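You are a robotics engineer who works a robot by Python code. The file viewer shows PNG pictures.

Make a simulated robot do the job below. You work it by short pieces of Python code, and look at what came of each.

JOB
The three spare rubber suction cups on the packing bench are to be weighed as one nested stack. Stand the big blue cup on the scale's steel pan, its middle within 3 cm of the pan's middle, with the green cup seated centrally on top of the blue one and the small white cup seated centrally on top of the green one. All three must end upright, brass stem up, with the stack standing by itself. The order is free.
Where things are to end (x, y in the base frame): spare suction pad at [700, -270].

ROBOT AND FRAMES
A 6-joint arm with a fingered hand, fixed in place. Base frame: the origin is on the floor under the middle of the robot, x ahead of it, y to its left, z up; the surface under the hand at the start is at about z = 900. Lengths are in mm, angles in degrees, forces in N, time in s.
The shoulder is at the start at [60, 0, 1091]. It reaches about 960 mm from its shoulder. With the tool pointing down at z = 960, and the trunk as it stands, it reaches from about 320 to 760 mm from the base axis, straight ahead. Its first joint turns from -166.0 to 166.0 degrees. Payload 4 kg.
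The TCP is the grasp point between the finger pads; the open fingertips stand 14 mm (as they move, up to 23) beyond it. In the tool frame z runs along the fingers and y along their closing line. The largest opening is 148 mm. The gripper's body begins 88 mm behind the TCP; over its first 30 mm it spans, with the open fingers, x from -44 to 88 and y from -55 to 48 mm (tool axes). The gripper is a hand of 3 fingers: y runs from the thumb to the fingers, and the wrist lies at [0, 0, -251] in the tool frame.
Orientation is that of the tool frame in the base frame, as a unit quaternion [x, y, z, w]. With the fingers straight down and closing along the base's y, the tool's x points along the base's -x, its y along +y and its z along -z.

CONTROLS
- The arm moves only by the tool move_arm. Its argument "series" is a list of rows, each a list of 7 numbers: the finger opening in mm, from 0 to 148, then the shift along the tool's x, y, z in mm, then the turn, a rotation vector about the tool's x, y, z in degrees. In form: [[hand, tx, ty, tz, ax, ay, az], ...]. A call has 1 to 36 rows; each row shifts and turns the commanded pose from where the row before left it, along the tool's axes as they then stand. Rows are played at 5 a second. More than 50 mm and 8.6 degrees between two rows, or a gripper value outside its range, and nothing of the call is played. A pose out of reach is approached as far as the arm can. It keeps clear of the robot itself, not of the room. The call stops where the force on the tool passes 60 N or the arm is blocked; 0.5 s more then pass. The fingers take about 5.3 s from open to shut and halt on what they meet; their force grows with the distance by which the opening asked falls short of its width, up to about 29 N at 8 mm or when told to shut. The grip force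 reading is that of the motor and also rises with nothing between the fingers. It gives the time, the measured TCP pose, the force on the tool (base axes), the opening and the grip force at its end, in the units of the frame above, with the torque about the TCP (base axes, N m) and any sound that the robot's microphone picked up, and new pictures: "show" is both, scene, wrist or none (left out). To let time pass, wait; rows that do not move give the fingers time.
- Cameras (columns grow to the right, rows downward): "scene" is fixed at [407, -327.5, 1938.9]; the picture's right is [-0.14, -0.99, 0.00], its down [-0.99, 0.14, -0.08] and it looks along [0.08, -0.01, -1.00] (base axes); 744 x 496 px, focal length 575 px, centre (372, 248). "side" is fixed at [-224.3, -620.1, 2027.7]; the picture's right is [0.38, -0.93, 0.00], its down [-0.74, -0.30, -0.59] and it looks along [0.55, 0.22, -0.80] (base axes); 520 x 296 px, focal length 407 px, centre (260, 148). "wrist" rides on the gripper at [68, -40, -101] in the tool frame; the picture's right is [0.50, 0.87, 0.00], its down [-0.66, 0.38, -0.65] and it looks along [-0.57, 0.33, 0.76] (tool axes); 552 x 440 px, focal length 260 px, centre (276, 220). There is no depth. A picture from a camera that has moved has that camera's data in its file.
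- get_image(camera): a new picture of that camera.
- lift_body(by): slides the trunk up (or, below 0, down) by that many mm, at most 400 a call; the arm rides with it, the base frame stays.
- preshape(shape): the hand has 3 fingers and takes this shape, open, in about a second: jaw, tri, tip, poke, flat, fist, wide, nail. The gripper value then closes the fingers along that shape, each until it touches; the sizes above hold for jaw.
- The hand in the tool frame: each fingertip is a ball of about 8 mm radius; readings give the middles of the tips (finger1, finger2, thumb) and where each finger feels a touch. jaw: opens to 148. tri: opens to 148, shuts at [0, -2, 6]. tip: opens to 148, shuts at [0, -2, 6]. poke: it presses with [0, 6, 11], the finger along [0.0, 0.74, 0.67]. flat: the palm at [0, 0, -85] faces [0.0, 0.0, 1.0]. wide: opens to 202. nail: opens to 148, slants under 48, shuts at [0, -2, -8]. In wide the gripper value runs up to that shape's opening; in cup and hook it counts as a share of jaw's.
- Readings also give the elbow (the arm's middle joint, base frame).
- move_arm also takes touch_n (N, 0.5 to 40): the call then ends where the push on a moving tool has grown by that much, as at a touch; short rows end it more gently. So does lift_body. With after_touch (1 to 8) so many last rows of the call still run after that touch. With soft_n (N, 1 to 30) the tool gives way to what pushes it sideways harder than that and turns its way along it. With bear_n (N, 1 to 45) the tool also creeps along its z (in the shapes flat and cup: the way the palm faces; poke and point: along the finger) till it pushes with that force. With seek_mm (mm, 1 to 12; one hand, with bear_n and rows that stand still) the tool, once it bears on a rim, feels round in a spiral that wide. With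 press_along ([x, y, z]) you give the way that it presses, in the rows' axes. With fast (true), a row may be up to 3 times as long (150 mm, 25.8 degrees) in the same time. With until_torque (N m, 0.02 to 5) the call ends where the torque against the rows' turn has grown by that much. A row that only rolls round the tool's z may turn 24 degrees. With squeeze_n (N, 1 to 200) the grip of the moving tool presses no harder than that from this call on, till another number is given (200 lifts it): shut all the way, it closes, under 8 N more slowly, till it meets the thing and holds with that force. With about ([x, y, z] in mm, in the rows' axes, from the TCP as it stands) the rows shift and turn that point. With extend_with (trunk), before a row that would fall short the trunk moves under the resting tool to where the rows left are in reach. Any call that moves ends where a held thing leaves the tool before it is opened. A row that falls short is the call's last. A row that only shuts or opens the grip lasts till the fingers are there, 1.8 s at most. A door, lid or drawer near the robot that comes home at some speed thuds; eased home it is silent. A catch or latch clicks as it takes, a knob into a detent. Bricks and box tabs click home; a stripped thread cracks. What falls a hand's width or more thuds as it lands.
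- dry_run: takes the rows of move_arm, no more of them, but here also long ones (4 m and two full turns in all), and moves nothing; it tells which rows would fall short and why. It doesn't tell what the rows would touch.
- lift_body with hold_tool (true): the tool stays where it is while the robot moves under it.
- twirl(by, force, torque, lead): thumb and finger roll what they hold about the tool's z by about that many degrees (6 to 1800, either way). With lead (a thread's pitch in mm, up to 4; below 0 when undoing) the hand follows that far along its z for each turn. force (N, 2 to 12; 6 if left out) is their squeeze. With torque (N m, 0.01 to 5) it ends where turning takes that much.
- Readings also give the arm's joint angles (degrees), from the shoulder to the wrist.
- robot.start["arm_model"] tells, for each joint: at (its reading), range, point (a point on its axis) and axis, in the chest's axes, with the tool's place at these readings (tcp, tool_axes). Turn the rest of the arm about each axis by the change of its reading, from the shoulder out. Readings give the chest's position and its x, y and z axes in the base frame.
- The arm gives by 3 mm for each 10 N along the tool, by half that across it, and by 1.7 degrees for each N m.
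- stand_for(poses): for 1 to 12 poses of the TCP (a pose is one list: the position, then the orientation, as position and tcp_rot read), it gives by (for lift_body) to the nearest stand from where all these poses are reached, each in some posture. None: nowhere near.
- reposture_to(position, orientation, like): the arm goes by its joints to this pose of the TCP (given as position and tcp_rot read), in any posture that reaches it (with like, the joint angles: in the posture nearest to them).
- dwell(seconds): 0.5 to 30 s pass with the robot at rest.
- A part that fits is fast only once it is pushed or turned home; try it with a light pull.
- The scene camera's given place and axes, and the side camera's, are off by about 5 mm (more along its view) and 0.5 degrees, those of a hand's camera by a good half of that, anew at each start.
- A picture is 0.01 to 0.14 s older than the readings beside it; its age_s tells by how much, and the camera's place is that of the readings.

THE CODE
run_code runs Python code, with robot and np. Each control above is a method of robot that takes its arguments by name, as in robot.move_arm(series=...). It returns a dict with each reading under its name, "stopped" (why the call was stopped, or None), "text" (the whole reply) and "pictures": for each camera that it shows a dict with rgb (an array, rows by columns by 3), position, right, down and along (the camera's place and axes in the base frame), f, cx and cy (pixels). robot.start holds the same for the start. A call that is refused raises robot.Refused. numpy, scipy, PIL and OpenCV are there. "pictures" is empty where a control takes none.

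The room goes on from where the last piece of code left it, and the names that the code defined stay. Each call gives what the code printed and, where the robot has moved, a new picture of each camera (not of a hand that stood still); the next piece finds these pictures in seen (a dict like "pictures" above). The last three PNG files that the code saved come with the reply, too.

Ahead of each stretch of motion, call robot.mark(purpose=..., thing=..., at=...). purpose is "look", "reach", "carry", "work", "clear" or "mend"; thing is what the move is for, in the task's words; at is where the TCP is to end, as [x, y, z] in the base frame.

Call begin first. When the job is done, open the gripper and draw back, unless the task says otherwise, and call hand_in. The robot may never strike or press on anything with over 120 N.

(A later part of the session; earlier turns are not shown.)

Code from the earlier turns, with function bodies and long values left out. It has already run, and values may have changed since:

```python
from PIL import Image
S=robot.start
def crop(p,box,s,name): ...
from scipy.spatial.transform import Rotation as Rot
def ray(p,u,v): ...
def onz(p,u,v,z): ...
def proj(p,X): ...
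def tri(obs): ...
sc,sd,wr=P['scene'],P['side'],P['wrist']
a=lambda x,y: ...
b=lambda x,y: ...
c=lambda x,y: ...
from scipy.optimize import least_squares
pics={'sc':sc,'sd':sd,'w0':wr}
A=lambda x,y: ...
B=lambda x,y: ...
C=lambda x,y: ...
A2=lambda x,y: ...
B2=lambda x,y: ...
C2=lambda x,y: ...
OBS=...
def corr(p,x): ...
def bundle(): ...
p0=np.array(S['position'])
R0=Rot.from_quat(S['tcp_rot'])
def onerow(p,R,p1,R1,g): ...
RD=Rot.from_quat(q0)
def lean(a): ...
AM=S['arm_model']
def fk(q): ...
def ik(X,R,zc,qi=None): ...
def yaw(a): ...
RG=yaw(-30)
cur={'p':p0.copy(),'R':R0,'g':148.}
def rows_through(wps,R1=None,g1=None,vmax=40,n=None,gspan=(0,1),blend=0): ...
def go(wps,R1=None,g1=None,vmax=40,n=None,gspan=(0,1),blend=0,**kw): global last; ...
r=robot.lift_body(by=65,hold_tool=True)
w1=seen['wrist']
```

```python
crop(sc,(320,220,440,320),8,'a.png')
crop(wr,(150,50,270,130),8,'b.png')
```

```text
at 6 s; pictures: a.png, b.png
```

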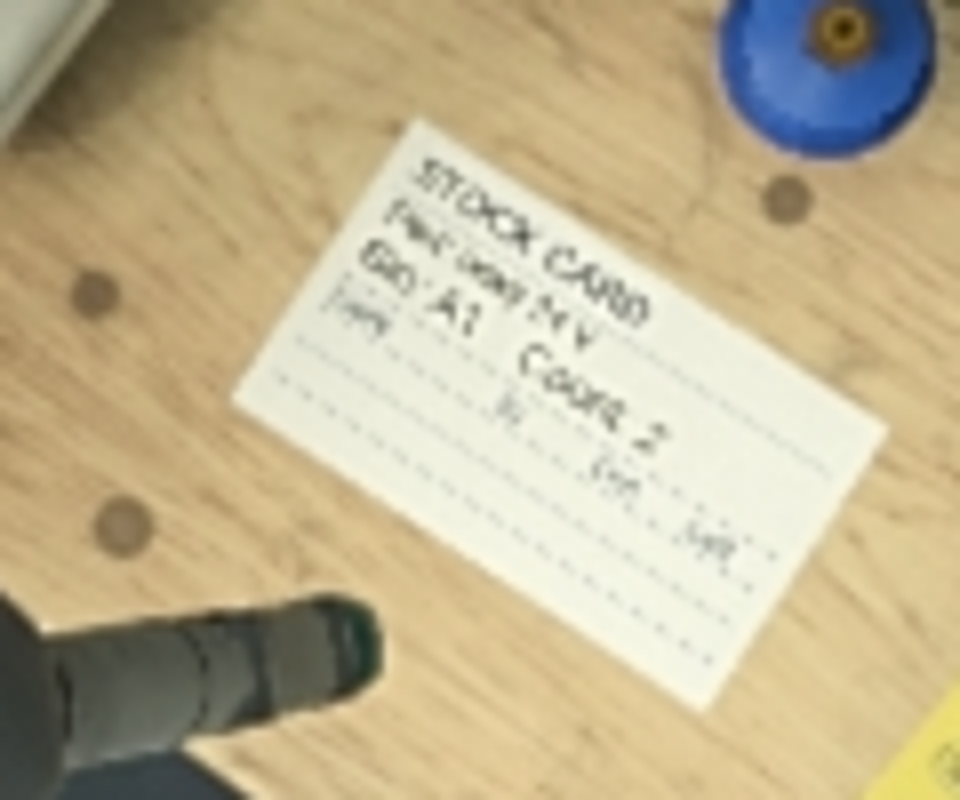

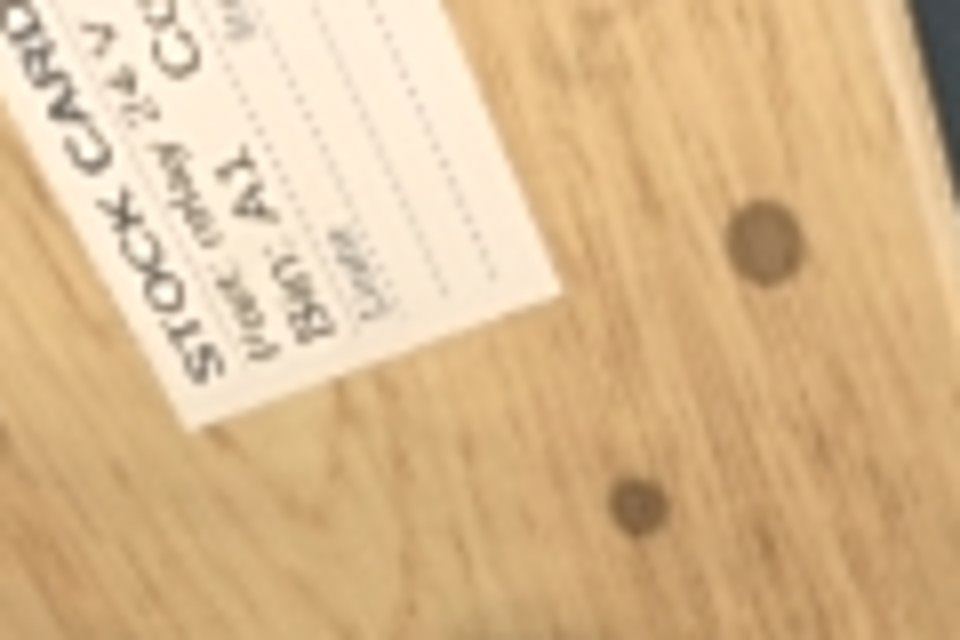

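```python
D=lambda x,y:('w1',230+x/10,70+y/10)
D2=lambda x,y:('w1',370+x/5,20+y/5)
A3=lambda x,y:('sc',320+x/8,220+y/8)
C3=lambda x,y:('w0',150+x/8,50+y/8)
OBS['bluetop'].append(D(460,868));OBS['t_knot'].append(D(659,144))
OBS['t_k5']=[A(295,149),D(79,690)]
OBS['t_c5']=[A3(417,116),C3(190,434),D2(133,542)]
OBS['t_c6']=[A3(230,401),C3(564,293),D2(666,102)]
OBS['t_k6']=[A3(95,294),C3(638,507),D2(742,338)]
OBS['t_k7']=[A3(124,527),C3(765,243)]
OBS['p_4'].append(D2(590,1077))
bx,cs,pts=bundle()
def fitcirc(cam,uv,xy,z0,r0):
    f=lambda x:[np.linalg.norm(onz(cam,u,v,x[0])[:2]-xy)-x[1] for u,v in uv]
    s=least_squares(f,[z0,r0]);return s.x.round(1),np.round(s.fun,1)
xy=pts['bluetop'][:2]
for n,l in dict(lip=[(458,260),(138,570),(777,570),(230,355),(690,355),(165,700),(755,700)],mid=[(458,378),(720,560),(300,422),(620,420)],top=[(458,438),(177,690),(741,690),(460,980),(260,900),(660,900),(260,512),(660,512)],stem=[(388,868),(532,868),(460,803),(460,935)],hexb=[(490,652),(372,684),(577,740)],hext=[(495,694),(372,725),(578,778),(340,838),(545,890)]).items():
    print(n,*fitcirc(cs['w1'],[D(*k)[1:] for k in l],xy,910,20))
print(np.mean([pts['p_%d'%i] for i in (1,2,3,4)],0))
```

```text
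cost 11.624350599069668 cams [[-0.96  2.35  8.43 -0.39 -0.17  0.18]
 [-0.27  0.21  0.44 -0.38  0.04  0.18]
 [-0.59  0.64 -3.63 -0.08 -0.02 -0.26]] z [896.2 967.3] [3.9 3.7]
bluetop [ 505.3 -431.5  940.7] [2.9 1.7 4.1] [0.2, 0.9, 0.2, 0.3]
t_knot [ 472.9 -417.5  896.2] [2.6 1.6 3.9] [0.2, 0.1, 0.2, 0.2]
greentop [ 392.2 -545.6  934.4] [2.4 1.6 4.5] [0.0, 0.0]
whitetop [ 228.5 -553.   938. ] [2.  1.5 4.5] [0.1, 0.1]
t_knotw [ 242.7 -572.8  896.2] [2.1 1.5 3.9] [0.0, 0.1]
t_c1 [ 418.9 -432.2  896.2] [2.6 1.6 3.9] [0.1, 0.1]
t_c2 [ 282.6 -543.9  896.2] [2.2 1.5 3.9] [0.1, 0.2]
t_c3 [ 232.6 -487.5  896.2] [2.1 1.5 3.9] [0.1, 0.1]
t_c4 [ 378.  -460.6  896.2] [2.4 1.6 3.9] [0.1, 0.1]
p_1 [ 712.6 -123.6  967.3] [3.9 2.8 3.7] [0.1, 0.3, 0.2]
p_2 [ 853.2 -262.9  967.3] [4.5 2.8 3.7] [0.0, 0.1, 0.2]
p_3 [ 691.8 -425.4  967.3] [3.6 2.2 3.7] [0.1, 0.6]
p_4 [ 551.2 -285.1  967.3] [3.  2.  3.7] [0.4, 1.0, 0.1, 0.2]
btn [ 543.8 -236.4  946.8] [3.1 2.2 4.5] [0.1, 0.2, 0.3]
btn2 [ 664.3 -115.4  945.5] [3.9 2.9 4.8] [0.1, 0.2]
d1 [ 649.8 -151.7  946.5] [3.8 2.7 4.8] [0.1, 0.4]
d2 [ 579.3 -222.8  947. ] [3.3 2.3 4.7] [0.0, 0.1]
d3 [ 557.7 -200.5  945.4] [3.3 2.4 4.8] [0.1, 0.3]
d4 [ 628.  -130.2  946.9] [3.7 2.8 4.8] [0.1, 0.1]
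t_k2 [ 529.1 -151.9  896.2] [3.2 2.4 3.9] [0.1, 0.4, 0.4]
t_k3 [898.6 -87.  896.2] [5.1 3.5 3.9] [0.0, 0.1, 0.3]
t_k4 [ 769.6 -436.7  896.2] [4.1 2.4 3.9] [0.0, 0.1]
t_k5 [ 512.6 -461.9  896.2] [2.9 1.7 3.9] [0.1, 0.1]
t_c5 [ 504.  -337.4  896.2] [2.8 1.8 3.9] [0.2, 0.4, 0.1]
t_c6 [ 446.9 -286.6  896.2] [2.6 1.9 3.9] [0.3, 0.2, 0.1]
t_k6 [ 474.6 -260.   896.2] [2.7 2.  3.9] [0.1, 0.0, 0.0]
t_k7 [ 421.8 -259.1  896.2] [2.6 1.9 3.9] [0.0, 0.1]
lip [896.3  25. ] [-0.   0.  -0.1 -0.   0.1 -0.1  0.2]
mid [907.8  20.6] [-0.2 -0.1  0.1  0.3]
top [919.5  20.2] [-0.1 -0.1 -0.1  0.1 -0.1  0.   0.1  0.2]
stem [941.4   4.7] [ 0.  0. -0. -0.]
hexb [925.7   8.3] [-0.  0. -0.]
hext [932.6   8.4] [ 0.1 -0.  -0.1  0.   0. ]
[ 702.20820284 -274.24732913  967.31573032]
at 6 s; pictures: none, as the robot has not moved
```

```python
from PIL import ImageDraw
def tipsw(r): return np.array(r['position'])+Rot.from_quat(r['tcp_rot']).apply(np.array(r['fingertips']))
def sph(cam,X,rad):
    d=X-cam['position'];L=np.linalg.norm(d);d=d/L;u=np.cross(d,[0.1,0.3,1]);u/=np.linalg.norm(u);v=np.cross(d,u)
    t=np.linspace(0,2*np.pi,50)[:,None];al=np.arcsin(rad/L)
    return proj(cam,cam['position']+100*(d*np.cos(al)+np.sin(al)*(np.cos(t)*u+np.sin(t)*v)))
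def over(p,box,s,name,curves):
    im=Image.fromarray(np.asarray(p['rgb']).astype('uint8')).crop(box);im=im.resize((im.width*s,im.height*s),Image.BICUBIC)
    d=ImageDraw.Draw(im)
    for uv,col in curves:
        for u,v in (np.asarray(uv)-box[:2])*s: d.ellipse([u-1.5,v-1.5,u+1.5,v+1.5],fill=col)
    im.save(name)
r1=last
over(w1,(180,135,380,280),6,'a.png',[(sph(w1,X,8),'red') for X in tipsw(r1)]+[(sph(cs['w1'],X,8),'yellow') for X in tipsw(r1)])
over(wr,(60,80,490,320),3,'b.png',[(sph(wr,X,8),'red') for X in tipsw(S)]+[(sph(cs['w0'],X,8),'yellow') for X in tipsw(S)])
for p,r in((wr,S),(w1,r1)):
    R=Rot.from_quat(r['tcp_rot']).inv();print(R.apply(p['position']-r['position']),R.apply(p['along']))
```

```text
[  68.897462    -40.4        -101.33799746] [-0.56478587  0.3271      0.75763109]
[  68.32746099  -37.83834082 -103.32385029] [-0.56897308  0.32578561  0.75507723]
at 6 s; pictures: a.png, b.png
```

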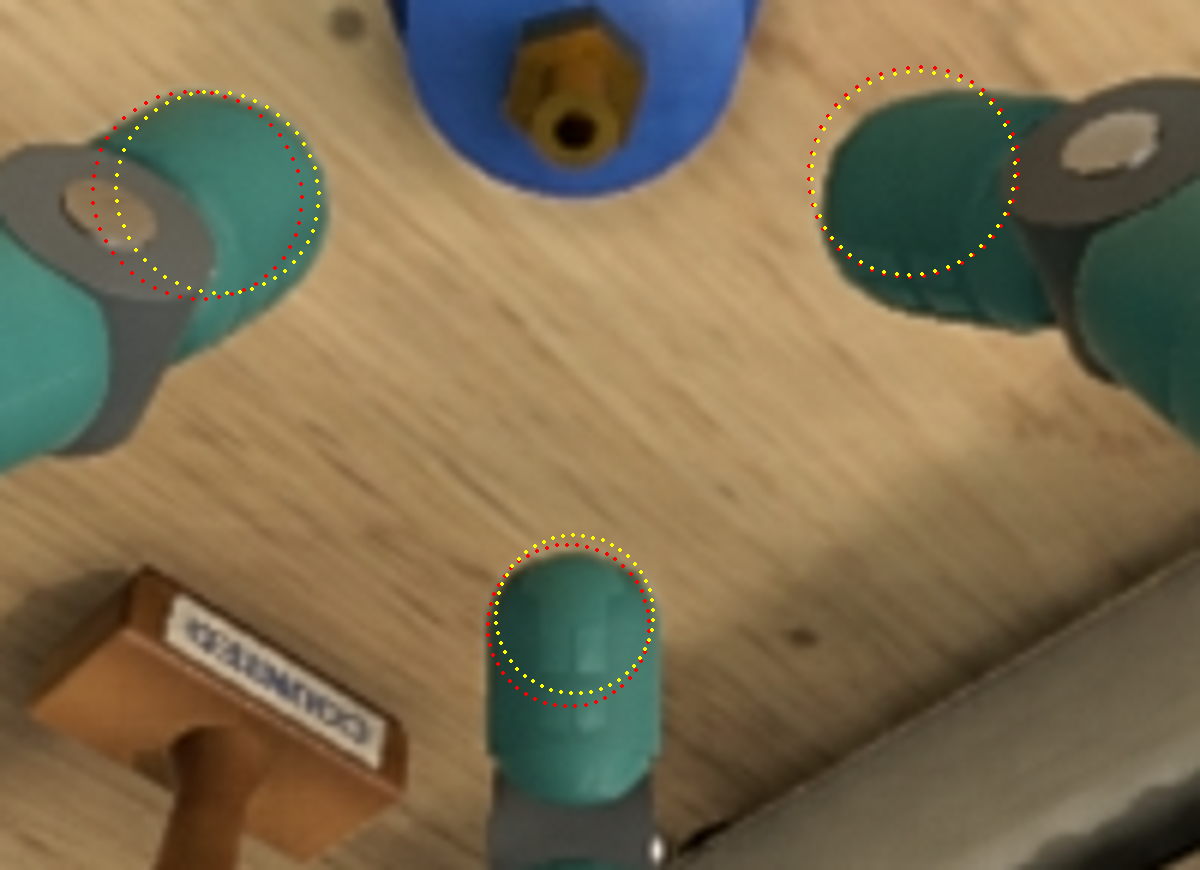

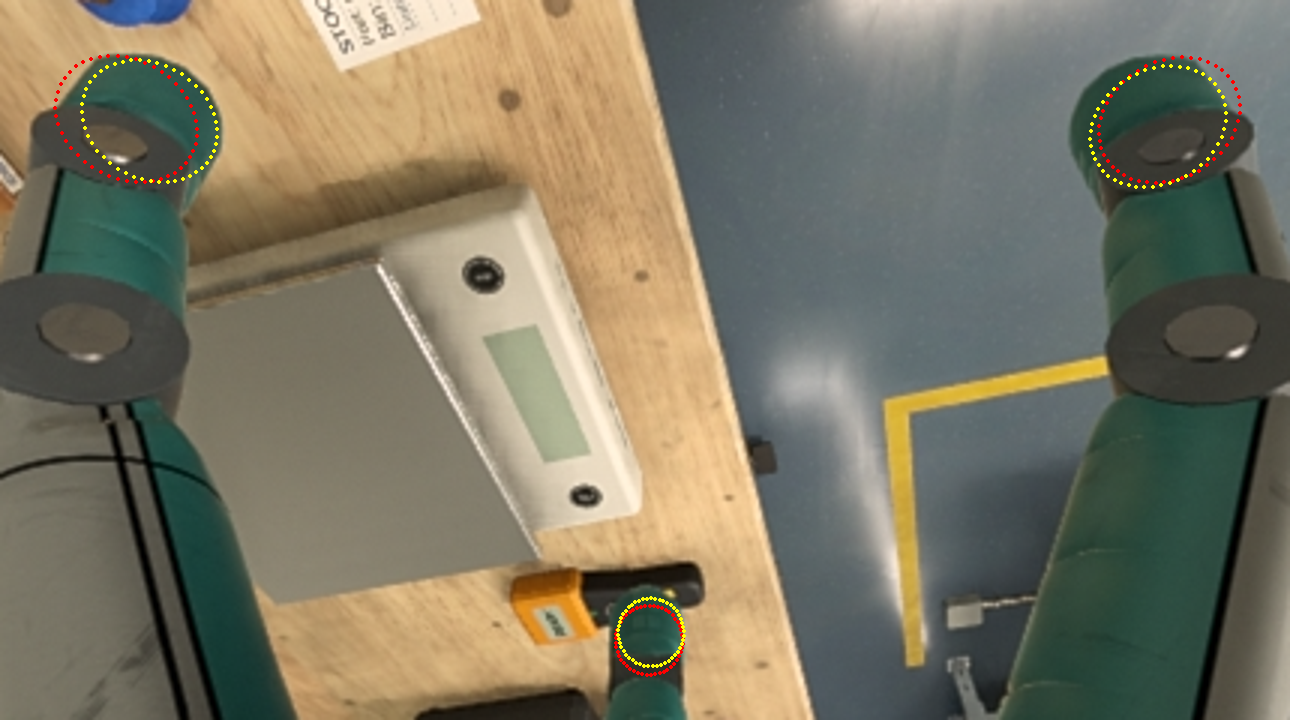

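```python
g=robot.get_image(camera='wrist');print(g['text']);print({k:v for k,v in g['pictures']['wrist'].items() if k!='rgb'});print(g.keys())
crop(wr,(60,85,150,225),8,'a.png');crop(wr,(405,85,515,225),8,'b.png');crop(wr,(250,265,300,345),12,'c.png')
```

```text
taken
{'position': array([ 428.2, -431.5, 1093.5]), 'right': array([0.0012, 1.    , 0.0056]), 'down': array([ 0.7607, -0.0046,  0.6491]), 'along': array([ 0.6491,  0.0036, -0.7607]), 'f': 260.4, 'cx': 276.0, 'cy': 220.0, 'age_s': 0.105}
dict_keys(['stopped', 'text', 'taken', 'pictures'])
at 6 s; pictures: a.png, b.png, c.png
```

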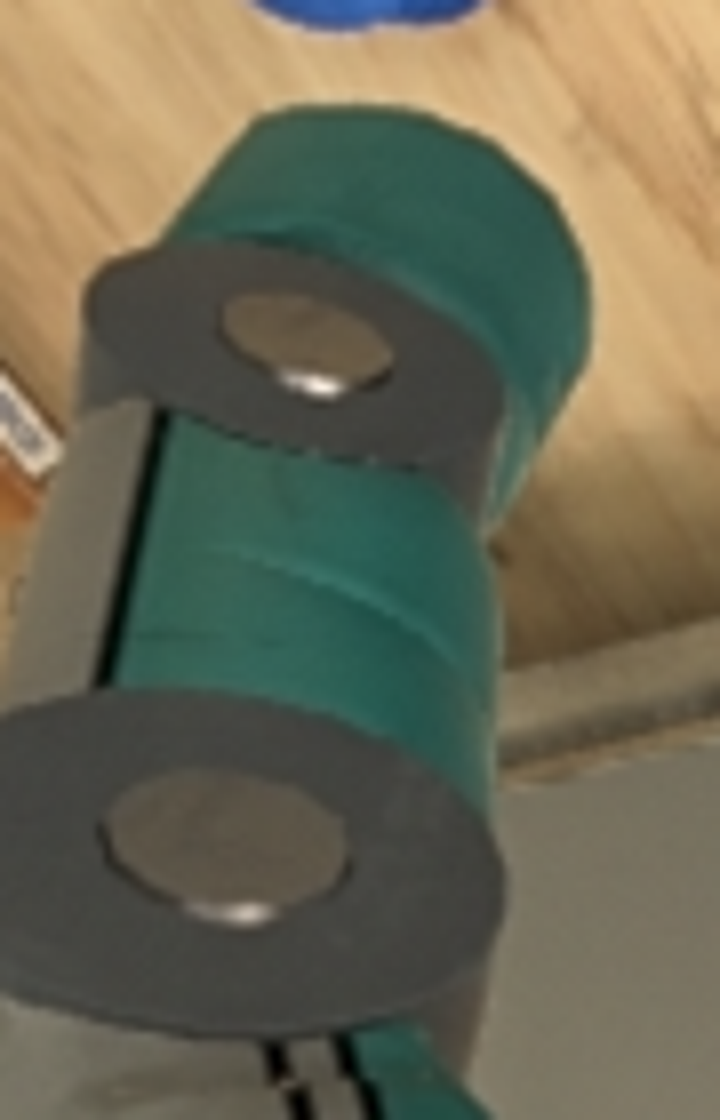

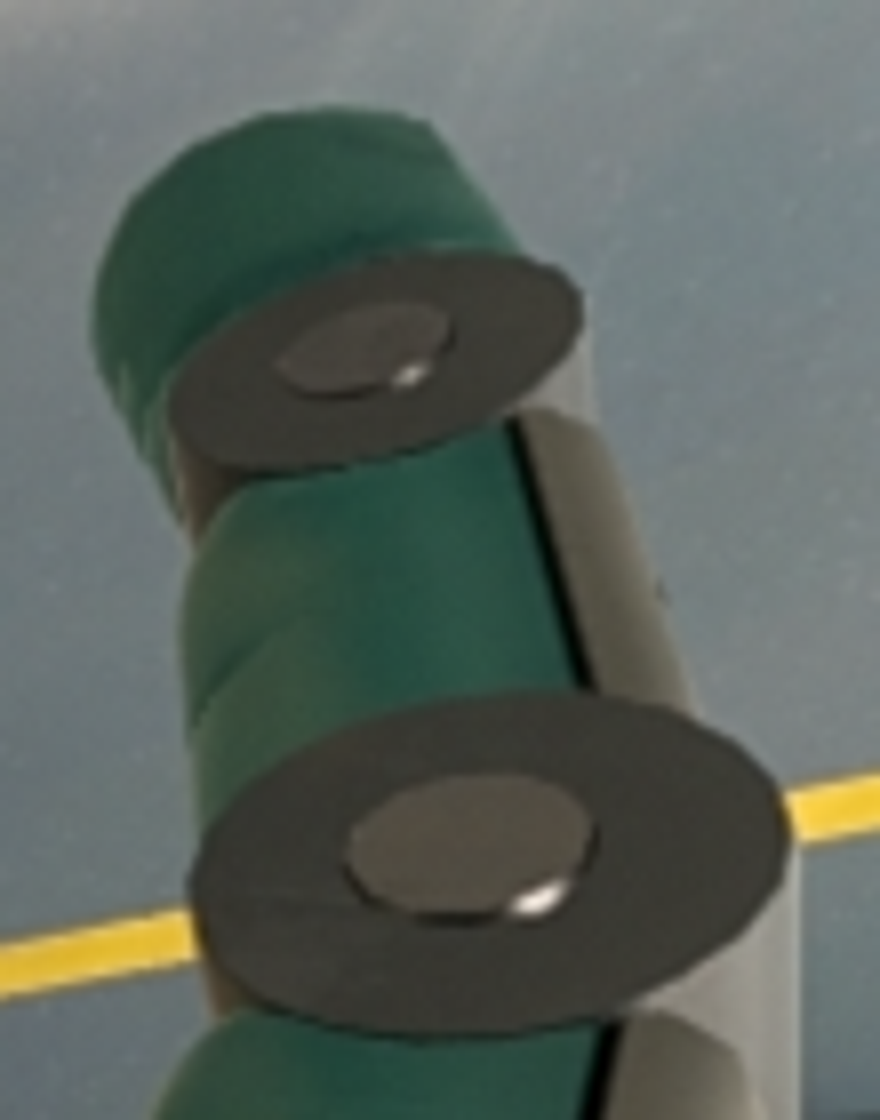

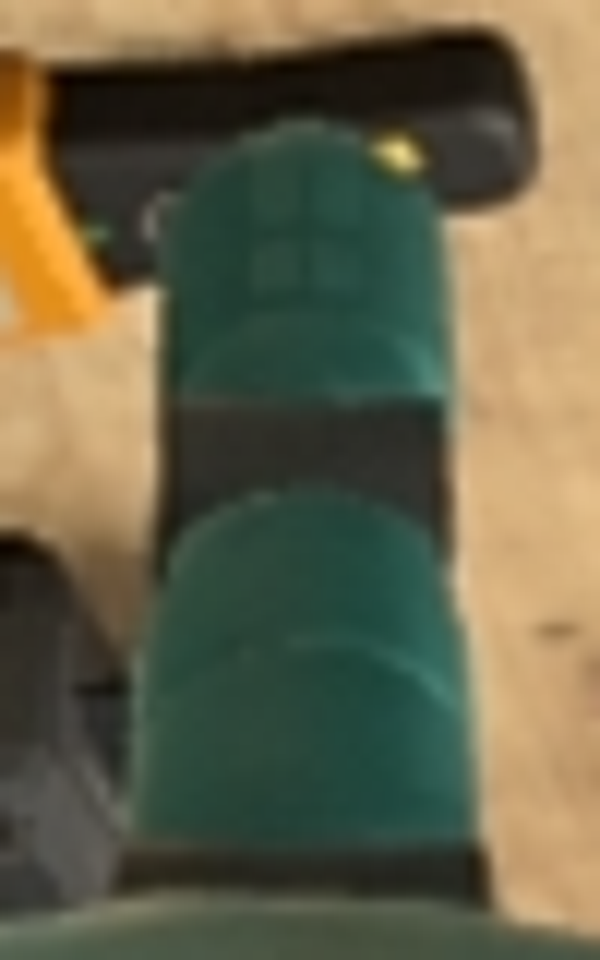

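```python
rt=np.array([0.5,0.866,0]);al=np.array([-0.5665,0.3271,0.7563]);al/=np.linalg.norm(al);rt/=np.linalg.norm(rt);dn=np.cross(al,rt)
camT=dict(position=np.array([68.4,-39.5,-101.3]),right=rt,down=dn,along=al,f=260.4,cx=276.,cy=220.)
dirs={'L':np.array([0,-1,0.]),'R':np.array([.866,.5,0]),'F':np.array([-.866,.5,0])}
E=[(82,'L',[(60+x/8,85+y/8) for x,y in [(400,104),(490,132),(555,198),(590,280),(588,350)]]),
(82,'R',[(405+x/8,85+y/8) for x,y in [(280,110),(190,150),(125,210),(92,290),(98,360)]]),
(82,'F',[(250+x/12,265+y/12) for x,y in [(310,120),(230,150),(170,230),(440,215),(452,270)]]),
(32.6,'L',[(180+x/6,135+y/6) for x,y in [(200,93),(270,110),(315,155),(328,210),(310,265)]]),
(32.6,'R',[(180+x/6,135+y/6) for x,y in [(945,95),(880,115),(835,160),(822,215),(845,275)]]),
(32.6,'F',[(180+x/6,135+y/6) for x,y in [(575,552),(520,572),(630,572),(490,625),(660,625)]])]
def f(x):
    c=corr(camT,x[:6]);r=list(x[:6]/[2,2,3.5,.3,.3,.3])+[(x[6]-8.3)/.7]
    for rad,k,uv in E:
        X=dirs[k]*rad+[0,0,6]
        for u,v in uv:
            o,d=ray(c,u,v);r.append((np.linalg.norm(np.cross(X-o,d))-x[6])/.5)
    return r
s=least_squares(f,[0,0,0,0,0,0,8]);print(s.x.round(2),np.sqrt(np.diag(np.linalg.inv(s.jac.T@s.jac))).round(2),np.round(s.fun,1))
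wx=s.x[:6]
print(fk(last['joint angles'])[0]+[0,0,1154.5], np.degrees((fk(last['joint angles'])[1]*RG.inv()).as_rotvec()))
```

```text
[ 0.04  2.36 -6.46  0.1   0.04 -0.03  8.43] [0.67 0.56 0.5  0.2  0.24 0.14 0.15] [ 0.   1.2 -1.8  0.3  0.1 -0.1  0.2 -0.3  0.4  0.   0.2  0.8 -0.4 -0.3  0.5  1.1  1.5  0.4 -0.1  0.7  0.4  0.8  1.7  0.1 -0.7 -1.2 -1.2  1.4 -0.6 -1.2 -1.3
 -1.  -1.3 -0.8 -0.7  0.5  0.7]
[ 505.54665704 -430.34124196  992.13709733] [0.30304299 0.34653343 0.05333805]
at 6 s; pictures: none, as the robot has not moved
```

```python
def bundle(show=('bluetop','greentop','whitetop')):
    names=list(OBS)
    X0=np.array([tri([(pics[k],u,v) for k,u,v in OBS[n]])[0] for n in names])
    def cams(x): return {k:corr(p,x[0:6] if k.startswith('sc') else x[6:12] if k.startswith('sd') else x[12:18]) for k,p in pics.items()}
    def res(x):
        cs=cams(x);r=[]
        r+=list((x[:18]-np.r_[np.zeros(12),wx])/np.array([4,4,7,.4,.4,.4]*2+[.7,1,1,.2,.2,.2]))
        r.append((x[18]-900)/2)
        for i,n in enumerate(names):
            X=x[20+3*i:23+3*i]
            for k,u,v in OBS[n]: r+=list((proj(cs[k],X)-[u,v])/(0.4 if k[0]=='s' else 0.8))
            if n.startswith('t_'): r.append((X[2]-x[18])/.3)
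            if n.startswith('p_'): r.append((X[2]-x[19])/.3)
        return np.array(r)
    s=least_squares(res,np.r_[np.zeros(18),900,960,X0.ravel()],loss='soft_l1');x=s.x
    print('cost',s.cost,'cams',x[:18].round(2).reshape(3,6),'z',x[18:20].round(1))
    pts={n:x[20+3*i:23+3*i] for i,n in enumerate(names)}
    for n in show: print(n,pts[n].round(1))
    print('pan',np.mean([pts['p_%d'%i] for i in (1,2,3,4)],0).round(1))
    return x,cams(x),pts
bx,cs,pts=bundle()
tb=[pts['bluetop'][0],pts['bluetop'][1],923]
assert abs(tb[0]-505.5)<3 and abs(tb[1]+431.5)<3
robot.mark(purpose='reach',thing='big blue cup',at=[round(v) for v in tb])
RC=Rot.from_rotvec(np.radians([-.3,-.4,0]))*RG
go([tb],RC,56,n=7,gspan=(0,.3))
```

```text
cost 10.252104610795977 cams [[-0.82  2.82  5.81 -0.39 -0.19  0.11]
 [-0.1  -0.07 -0.56 -0.32  0.01  0.11]
 [-0.16  2.5  -6.49 -0.06  0.03 -0.3 ]] z [899.9 970.8]
bluetop [ 504.6 -431.   944.1]
greentop [ 391.9 -545.1  938. ]
whitetop [ 228.4 -552.6  941.6]
pan [ 701.3 -273.6  970.8]
clock: 7.6
position: [504.9, -431.5, 924.3]
tcp_rot: [0.258, 0.966, -0.001, 0.001]
ft_force: [0.2, 0.4, 0.0]
torque: [0.05, -0.01, -0.02]
gripper_width: 54.6
gripper_force: 0.0
shape: jaw
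fingertips: [[30.6, 17.6, 5.8], [-31.3, 18.2, 5.6], [0.1, -35.4, 5.7]]
joint angles: [44.0, 56.8, 0.0, 71.1, -16.5, 60.7, -120.2]
elbow: [313.7, -242.0, 1338.4]
joints allow a turn about the tool's z of: [290.0, -50.0]
trunk travel left (down, up): [-587.0, 3.0]
chest position: [1.1, -0.3, 1154.1]
chest axes: [[1.0, 0.0, -0.0005], [0.0, 1.0, 0.0006], [0.0005, -0.0006, 1.0]]
cmd [ 504.6 -431.   923. ] rot err [-0.14 -0.08  0.09]
at 8 s; pictures: scene, wrist, side
```

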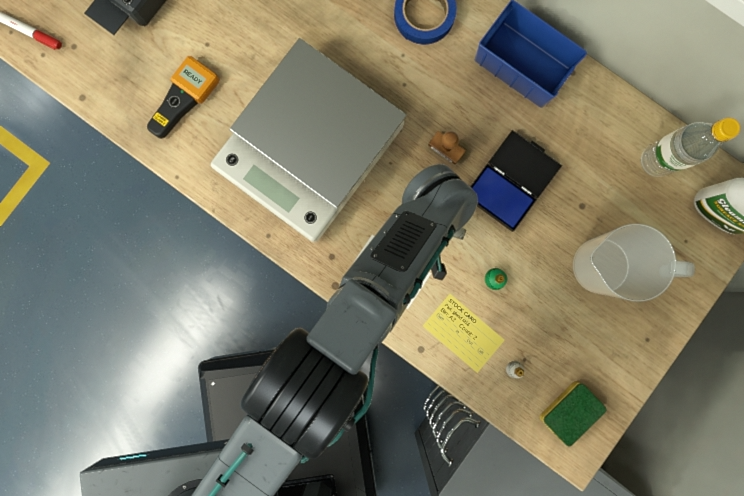

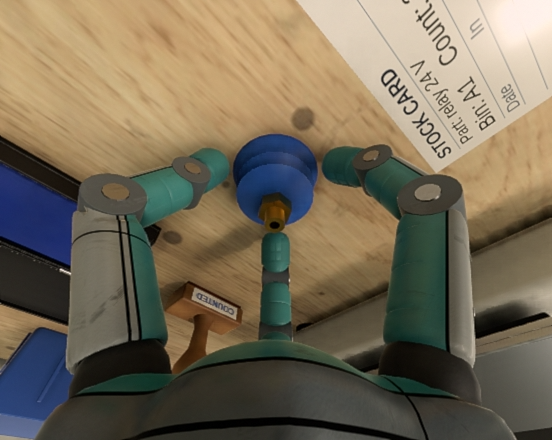

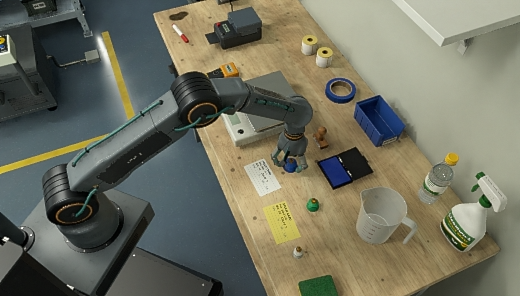

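```python
w2=seen['wrist'];pics['w2']=w2
cT=corr(camT,wx)
def circ(cam,c,r,n=60):
    t=np.linspace(0,2*np.pi,n);return proj(cam,np.array(c)+r*np.stack([np.cos(t),np.sin(t),0*t],1))
blue=[(0,25),(11.6,20.6),(23.3,20.2),(45,4.7)]
over(w2,(215,100,335,245),8,'a.png',[(circ(cT,(0,0,23.5-h),r),'yellow') for h,r in blue])
```

```text
at 8 s; pictures: a.png
```

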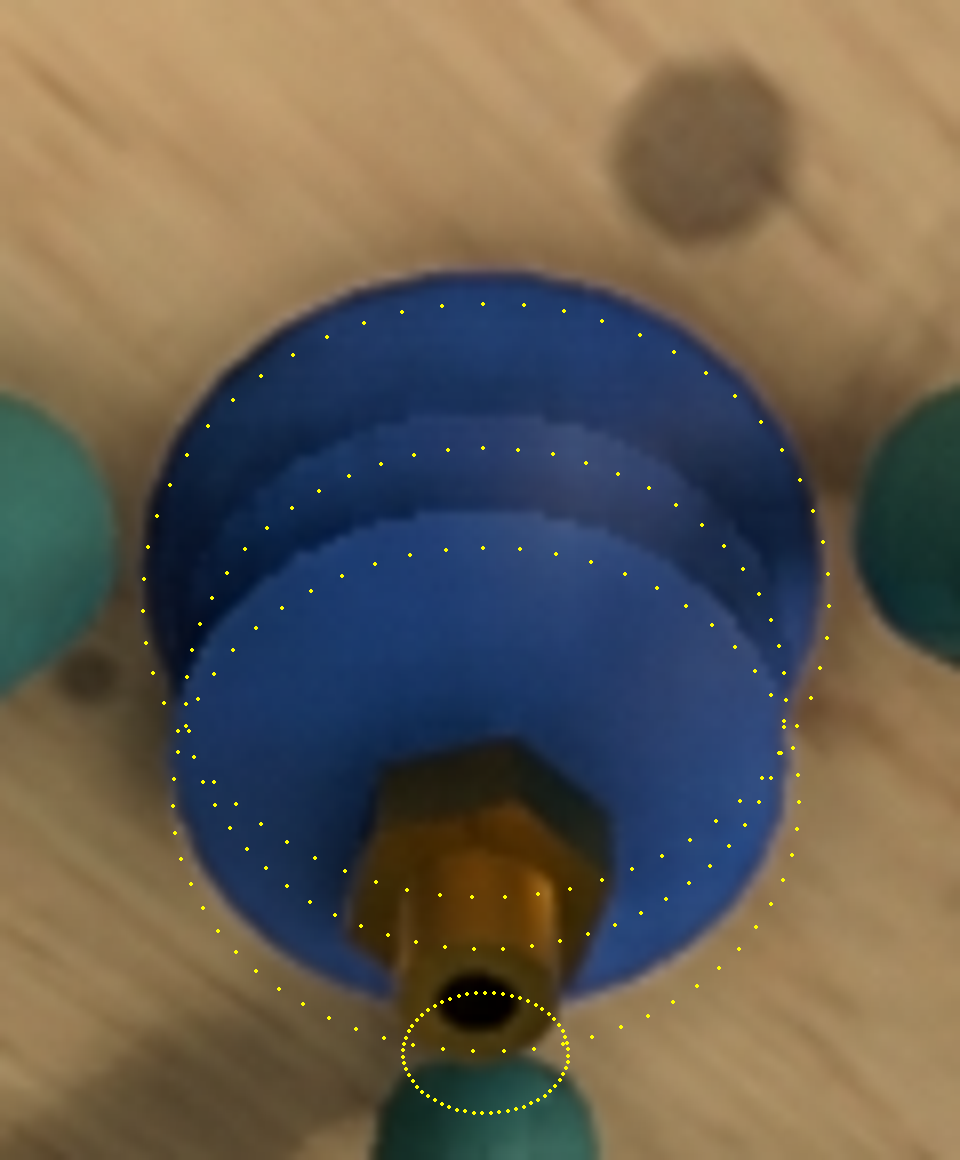

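```python
F=lambda x,y:('w2',215+x/8,100+y/8)
OBS['bluetop'].append(F(478,1001));OBS['t_knot'].append(F(704,148));OBS['t_k5'].append(F(88,675))
bx,cs,pts=bundle()
print(w2['position'],w1['position'],w2['along'])
for n in ('bluetop','t_knot','t_k5'):
    print(n,tri([(cs[k],u,v) for k,u,v in OBS[n] if k in('w1','w2')]),tri([(cs[k],u,v) for k,u,v in OBS[n]]))
L2=dict(lip=[(482,270),(143,560),(822,560),(250,362),(715,360),(155,660),(812,660)],mid=[(482,412),(280,470),(680,470)],top=[(482,510),(168,750),(792,750),(250,622),(715,620),(260,940),(700,940),(380,998)],stem=[(396,1000),(560,1000),(478,945),(478,1060)])
def fitcup(cam,L,model,x0=(0,0,23)):
    def f(x):
        return [np.linalg.norm(onz(cam,u,v,x[2]-h)[:2]-x[:2])-r for (h,r),uv in zip(model,L) for u,v in uv]
    s=least_squares(f,x0);print(s.x.round(1),'rms',np.sqrt(np.mean(s.fun**2)).round(2),'sig',(0.2*np.sqrt(np.diag(np.linalg.inv(s.jac.T@s.jac)))).round(1));return s.x
fitcup(cT,[[F(*k)[1:] for k in l] for l in L2.values()],blue)
print(fk(last['joint angles'])[0]+[0,0,1154.5])
```

```text
cost 18.52978178351607 cams [[-1.1   2.1   5.05 -0.42 -0.21  0.11]
 [-0.12  0.08 -1.56 -0.31 -0.01  0.12]
 [-0.21  3.06 -6.27 -0.03  0.11 -0.29]] z [899.1 970.6]
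bluetop [ 505.4 -430.7  941.4]
greentop [ 392.1 -544.7  937.1]
whitetop [ 228.4 -552.3  940.9]
pan [ 701.8 -272.9  970.6]
[ 425.8 -429.6 1024.9] [ 428.2 -431.5 1093.5] [ 0.6534 -0.0039 -0.757 ]
bluetop (array([ 509.2, -430.7,  936.9]), [array([0.1, 0. ]), array([-0.2, -0. ])]) (array([ 505.4, -430.9,  941.3]), [array([ 0.2, -0.2]), array([ 0.1, -0.5]), array([ 0.8, -0.2]), array([-0.1, -2.2]), array([-0.7,  0.2])])
t_knot (array([ 476.2, -415.5,  884.5]), [array([ 0.3, -0. ]), array([-0.3,  0. ])]) (array([ 472.6, -416.5,  898.6]), [array([0. , 0.2]), array([0. , 0.2]), array([ 0.1, -0.1]), array([ 0.4, -0.6]), array([0.2, 2.8])])
t_k5 (array([ 517.4, -462.8,  888.4]), [array([-0., -0.]), array([ 0.1, -0. ])]) (array([ 513. , -461.2,  896.2]), [array([ 0.1, -0.2]), array([ 0.4, -1.2]), array([-0.2,  1. ])])
[ 0.4 -0.6 26.8] rms 0.44 sig [0.1 0.1 0.2]
[ 504.77732272 -430.27610374  925.64419807]
at 8 s; pictures: none, as the robot has not moved
```

```python
robot.mark(purpose='reach',thing='big blue cup',at=[504,-431,921])
rows,end=rows_through([cur['p']+[-0.7,-0.3,-2]],None,48,n=1)
last=robot.move_arm(series=rows+[[0,0,0,0,0,0,0]]*2,squeeze_n=8);cur.update(end);cur['g']=0
print(last['text'])
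```

```text
clock: 9.0
position: [503.2, -432.1, 920.8]
tcp_rot: [0.258, 0.966, -0.002, 0.0]
ft_force: [-0.2, -0.2, 1.0]
mean force: [-0.84, 0.13, 1.35]
torque: [0.0, 0.01, 0.01]
gripper_width: 37.0
gripper_force: 6.2
shape: jaw
fingertips: [[24.0, 14.0, 5.8], [-23.1, 13.1, 6.3], [0.0, -27.1, 6.8]]
touch: [[19.6, 11.2, 7.1], [-17.9, 9.4, 6.8], [-0.5, -21.8, 6.5]]
joint angles: [44.2, 56.9, 0.0, 71.4, -16.3, 60.2, -120.2]
elbow: [310.9, -242.1, 1337.4]
joints allow a turn about the tool's z of: [290.0, -50.0]
trunk travel left (down, up): [-587.0, 3.0]
chest position: [1.0, -0.3, 1154.1]
chest axes: [[1.0, 0.0, -0.0004], [0.0, 1.0, 0.0006], [0.0004, -0.0006, 1.0]]
at 9 s; pictures: scene, wrist, side
```

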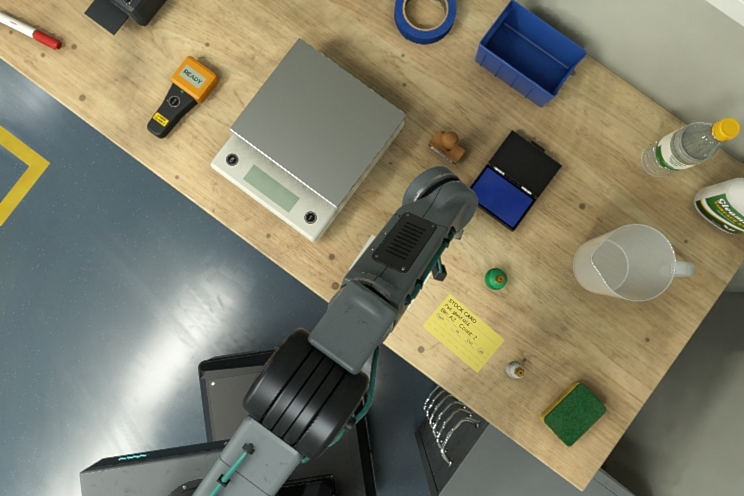

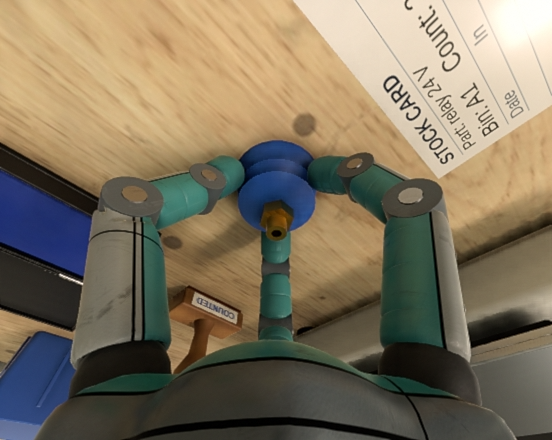

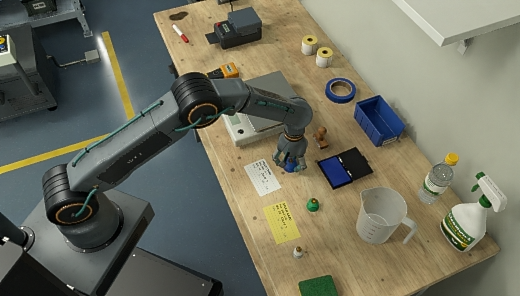

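```python
w3=seen['wrist']
ST=np.array([686.,-266.])
robot.mark(purpose='carry',thing='big blue cup',at=[686,-266,992])
x,y,z=cur['p']
wps=[(x,y,1035),(*ST,1035),(*ST,1001)]
rows,_=rows_through(wps,n=16,blend=[(80,80),(70,28)])
d=robot.dry_run(series=rows);print(d['text'])
if 'every row' in d['text']: go(wps,n=16,blend=[(80,80),(70,28)])
```

```text
every row is in reach
fingertips at the last pose, as now bent (base frame): [[672.0, -241.0, 995.0], [713.0, -266.0, 995.0], [673.0, -289.0, 995.0]]
clock: 12.8
position: [687.4, -265.8, 999.9]
tcp_rot: [0.258, 0.966, -0.001, 0.004]
ft_force: [0.8, 0.6, 0.1]
torque: [0.0, 0.01, 0.05]
gripper_width: 38.4
gripper_force: 6.5
shape: jaw
fingertips: [[24.0, 13.9, 6.2], [-22.5, 13.2, 5.6], [-0.5, -28.3, 6.3]]
touch: [[18.2, 10.3, 7.1], [-18.2, 8.9, 7.0], [0.3, -22.4, 7.1]]
joint angles: [22.8, 63.3, 0.0, 41.8, -26.2, 88.6, -108.8]
elbow: [394.6, -142.9, 1297.2]
joints allow a turn about the tool's z of: [280.0, -60.0]
trunk travel left (down, up): [-587.0, 3.0]
chest position: [1.7, -0.9, 1154.1]
chest axes: [[1.0, 0.0001, -0.0009], [-0.0001, 1.0, 0.0002], [0.0009, -0.0002, 1.0]]
cmd [ 686. -266. 1001.] rot err [-0.23 -0.41  0.09]
at 13 s; pictures: scene, wrist, side
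```

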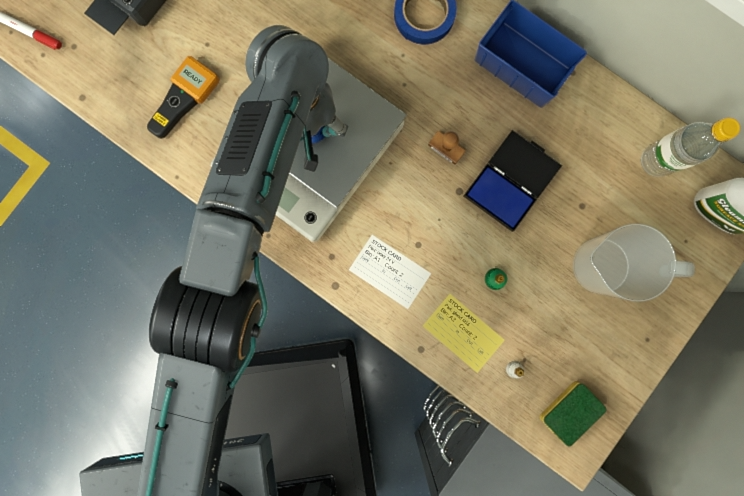

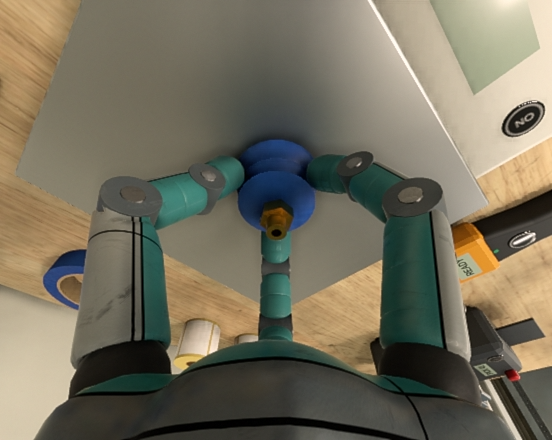

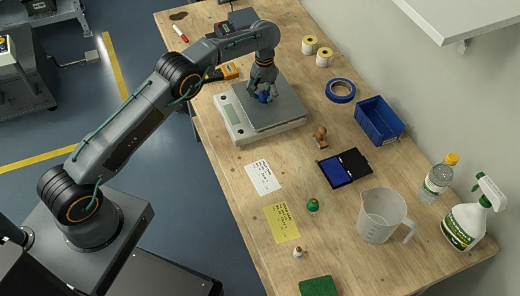

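```python
w4=seen['wrist'];c4=corr(w4,bx[12:18])
a_,b_=onz(c4,16,176,970.6),onz(c4,488,203,970.6);print(a_,b_,(a_+b_)/2,np.linalg.norm(a_-b_),np.linalg.norm(pts['p_1']-pts['p_3']))
for z in (1070,1085,1100,1110): print(z,robot.dry_run(series=[onerow(cur['p'],cur['R'],(*ST,z),cur['R'],0)])['text'][:110])
crop(w3,(215,110,335,255),7,'a.png');crop(w4,(215,110,335,255),7,'b.png')
```

```text
[ 692.02576882 -425.24716244  970.6       ] [ 710.32629289 -125.11984249  970.6       ] [ 701.17603085 -275.18350247  970.6       ] 300.6847474720416 302.54511758169133
1070 every row is in reach
fingertips at the last pose, as now bent (base frame): [[672.0, -242.0, 1064.0], [712.0,
1085 every row is in reach
fingertips at the last pose, as now bent (base frame): [[672.0, -242.0, 1079.0], [712.0,
1100 every row is in reach
fingertips at the last pose, as now bent (base frame): [[672.0, -242.0, 1094.0], [712.0,
1110 every row is in reach
fingertips at the last pose, as now bent (base frame): [[672.0, -242.0, 1104.0], [712.0,
at 13 s; pictures: scene, wrist, side, a.png, b.png
```

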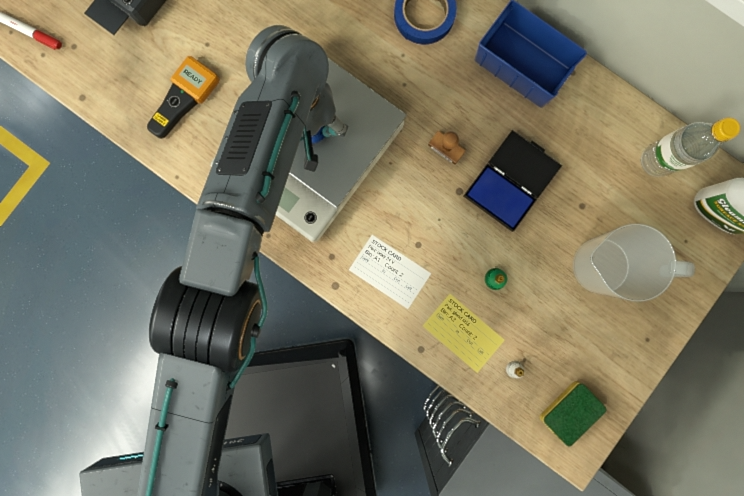

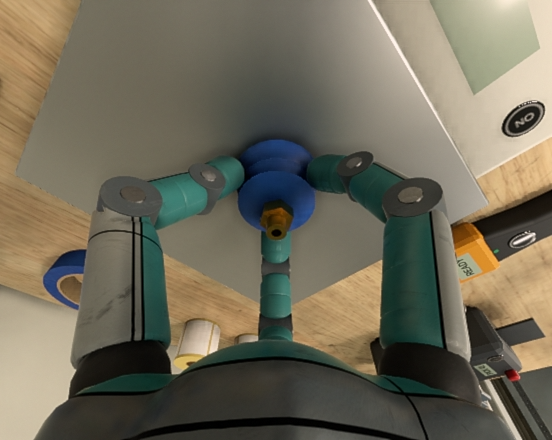

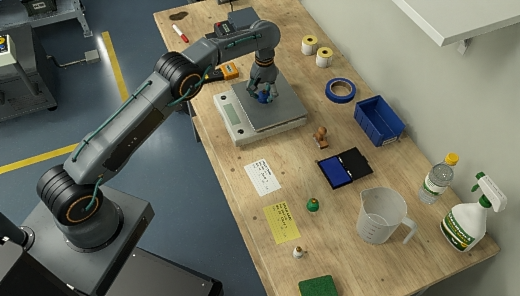

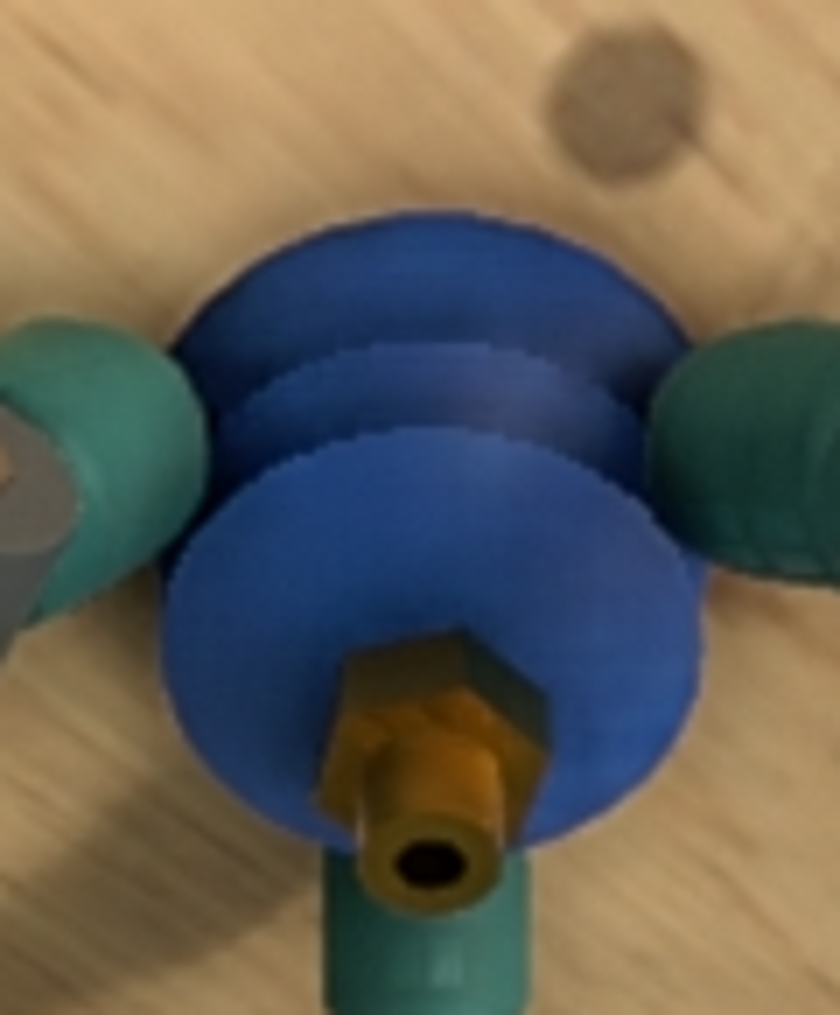

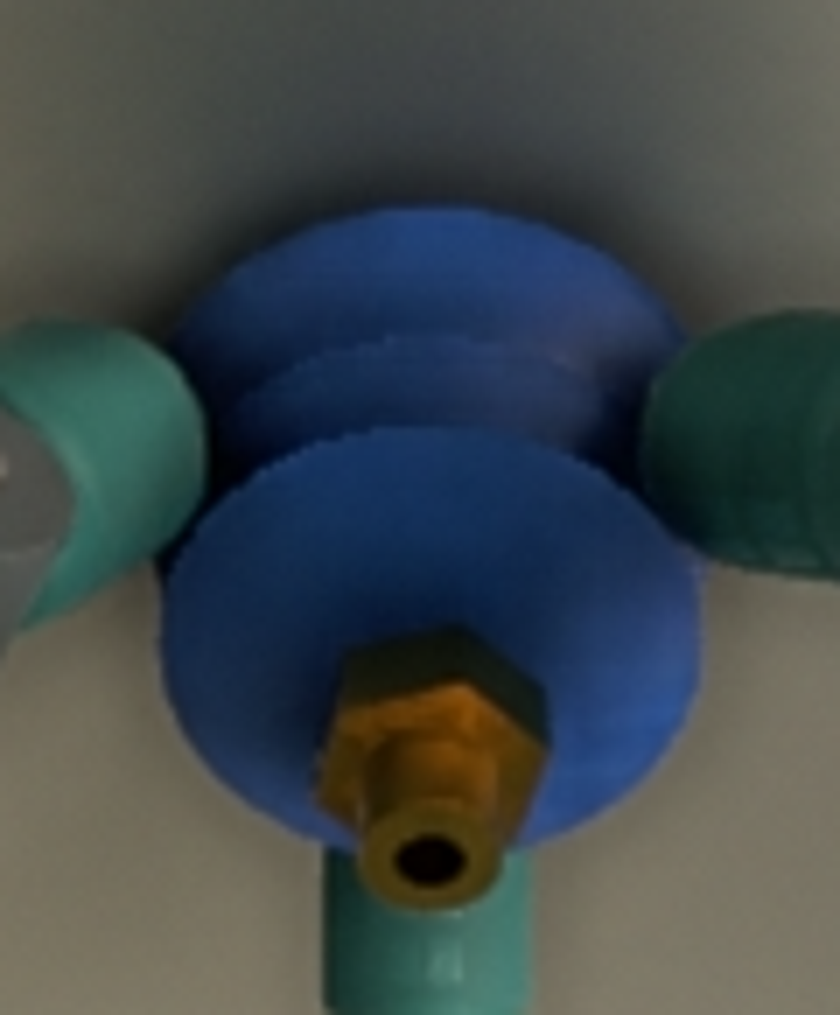

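```python
ST=np.array([689.,-269.])
robot.mark(purpose='carry',thing='big blue cup',at=[689,-269,992])
def steps(plist,g):
    rows=[];p=cur['p']
    for q in plist: rows.append([float(v) for v in onerow(p,cur['R'],q,cur['R'],g)]);p=np.array(q,float)
    return rows,p
rows,pe=steps([(*ST,998)]+[(*ST,998-1.5*k) for k in range(1,9)],0)
last=robot.move_arm(series=rows,touch_n=2.5);print(last['stopped']);print(last['text'])
print(fk(last['joint angles'])[0]+[0,0,1154.5])
```

```text
stopped in row 7: the force on the tool changed by as much as was asked; the commanded pose now lies on the row's line, as far along as the tool got
clock: 14.7
position: [691.1, -266.7, 993.2]
tcp_rot: [0.258, 0.966, -0.002, 0.003]
ft_force: [1.4, 0.4, 0.8]
torque: [-0.02, 0.03, 0.0]
gripper_width: 38.4
gripper_force: 8.8
shape: jaw
fingertips: [[24.0, 13.9, 6.2], [-22.5, 13.2, 5.6], [0.1, -26.8, 6.8]]
touch: [[18.9, 10.2, 7.4], [-17.9, 9.5, 7.3], [-0.3, -22.6, 6.6]]
joint angles: [23.0, 64.7, 0.0, 40.0, -26.4, 89.1, -109.2]
elbow: [403.3, -146.9, 1291.0]
joints allow a turn about the tool's z of: [280.0, -60.0]
trunk travel left (down, up): [-586.0, 4.0]
chest position: [1.6, -0.9, 1154.1]
chest axes: [[1.0, 0.0, -0.0009], [0.0, 1.0, 0.0002], [0.0009, -0.0002, 1.0]]
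stopped in row 7: the force on the tool changed by as much as was asked; the commanded pose now lies on the row's line, as far along as the tool got
[ 689.27382364 -267.92330782  995.10974326]
at 15 s; pictures: scene, wrist, side
```

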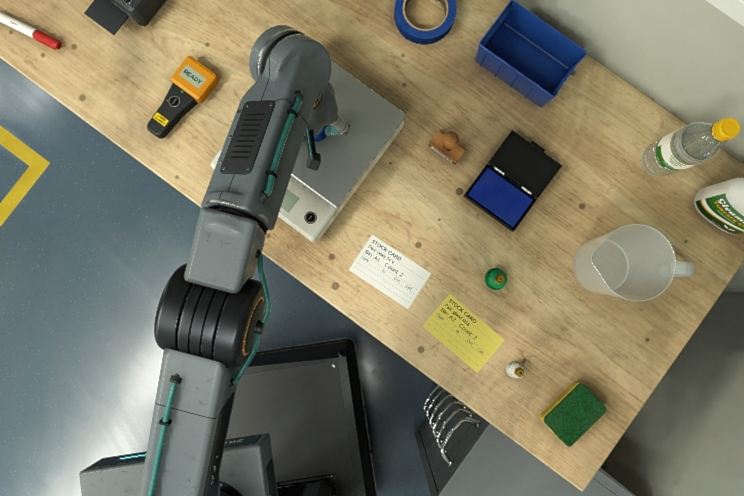

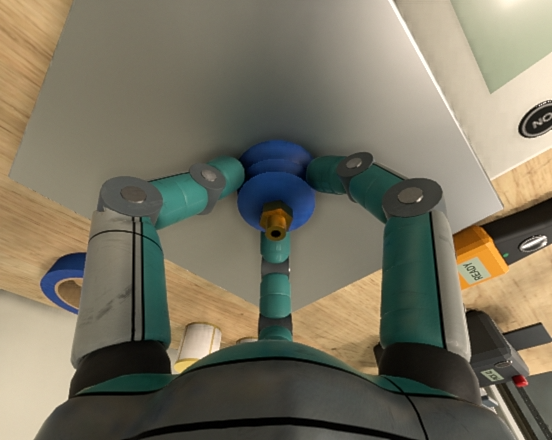

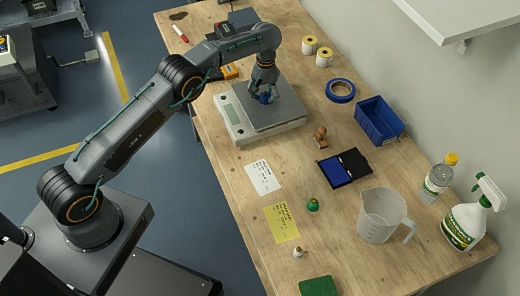

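```python
w5=seen['wrist'];qb=last['joint angles']
cur['p']=np.array([*ST,993.])
robot.mark(purpose='clear',thing='big blue cup',at=[689,-269,993])
ro=robot.move_arm(series=[[54,0,0,0,0,0,0]],show='wrist');cur['g']=54;print(ro['gripper_width'],ro['position'],ro['joint angles'])
w6=ro['pictures']['wrist']
assert ro['gripper_width']>48
tg=pts['greentop'][:2]
robot.mark(purpose='reach',thing='green cup',at=[392,-545,960])
go([(*ST,1060),(*tg,1040),(*tg,960)],g1=48,n=18,gspan=(.4,.7),blend=[(35,80),(120,60)])
print(fk(last['joint angles'])[0]+[0,0,1154.5])
w7=robot.get_image(camera='wrist')['pictures']['wrist']
crop(w6,(215,110,335,255),7,'a.png');crop(w7,(230,100,330,210),10,'b.png')
```

```text
53.9 [690.0, -268.4, 992.6] [23.0, 64.7, 0.0, 40.1, -26.4, 89.0, -109.1]
clock: 19.9
position: [389.8, -545.7, 960.6]
tcp_rot: [0.258, 0.966, -0.001, 0.004]
ft_force: [0.0, 0.5, 0.5]
torque: [0.0, -0.01, 0.0]
gripper_width: 48.2
gripper_force: 0.1
shape: jaw
fingertips: [[27.0, 15.8, 5.8], [-28.9, 15.8, 6.2], [0.2, -31.6, 6.2]]
joint angles: [58.7, 56.6, 0.0, 64.2, -18.8, 69.0, -137.8]
elbow: [239.3, -296.6, 1338.9]
joints allow a turn about the tool's z of: [310.0, -30.0]
trunk travel left (down, up): [-586.0, 4.0]
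chest position: [0.6, -0.4, 1154.7]
chest axes: [[1.0, -0.0001, -0.0002], [0.0001, 1.0, 0.0008], [0.0002, -0.0008, 1.0]]
cmd [ 392.1 -544.7  960. ] rot err [-0.23 -0.41  0.09]
[ 391.67130919 -544.1144247   961.3772305 ]
at 20 s; pictures: scene, wrist, side, a.png, b.png
```

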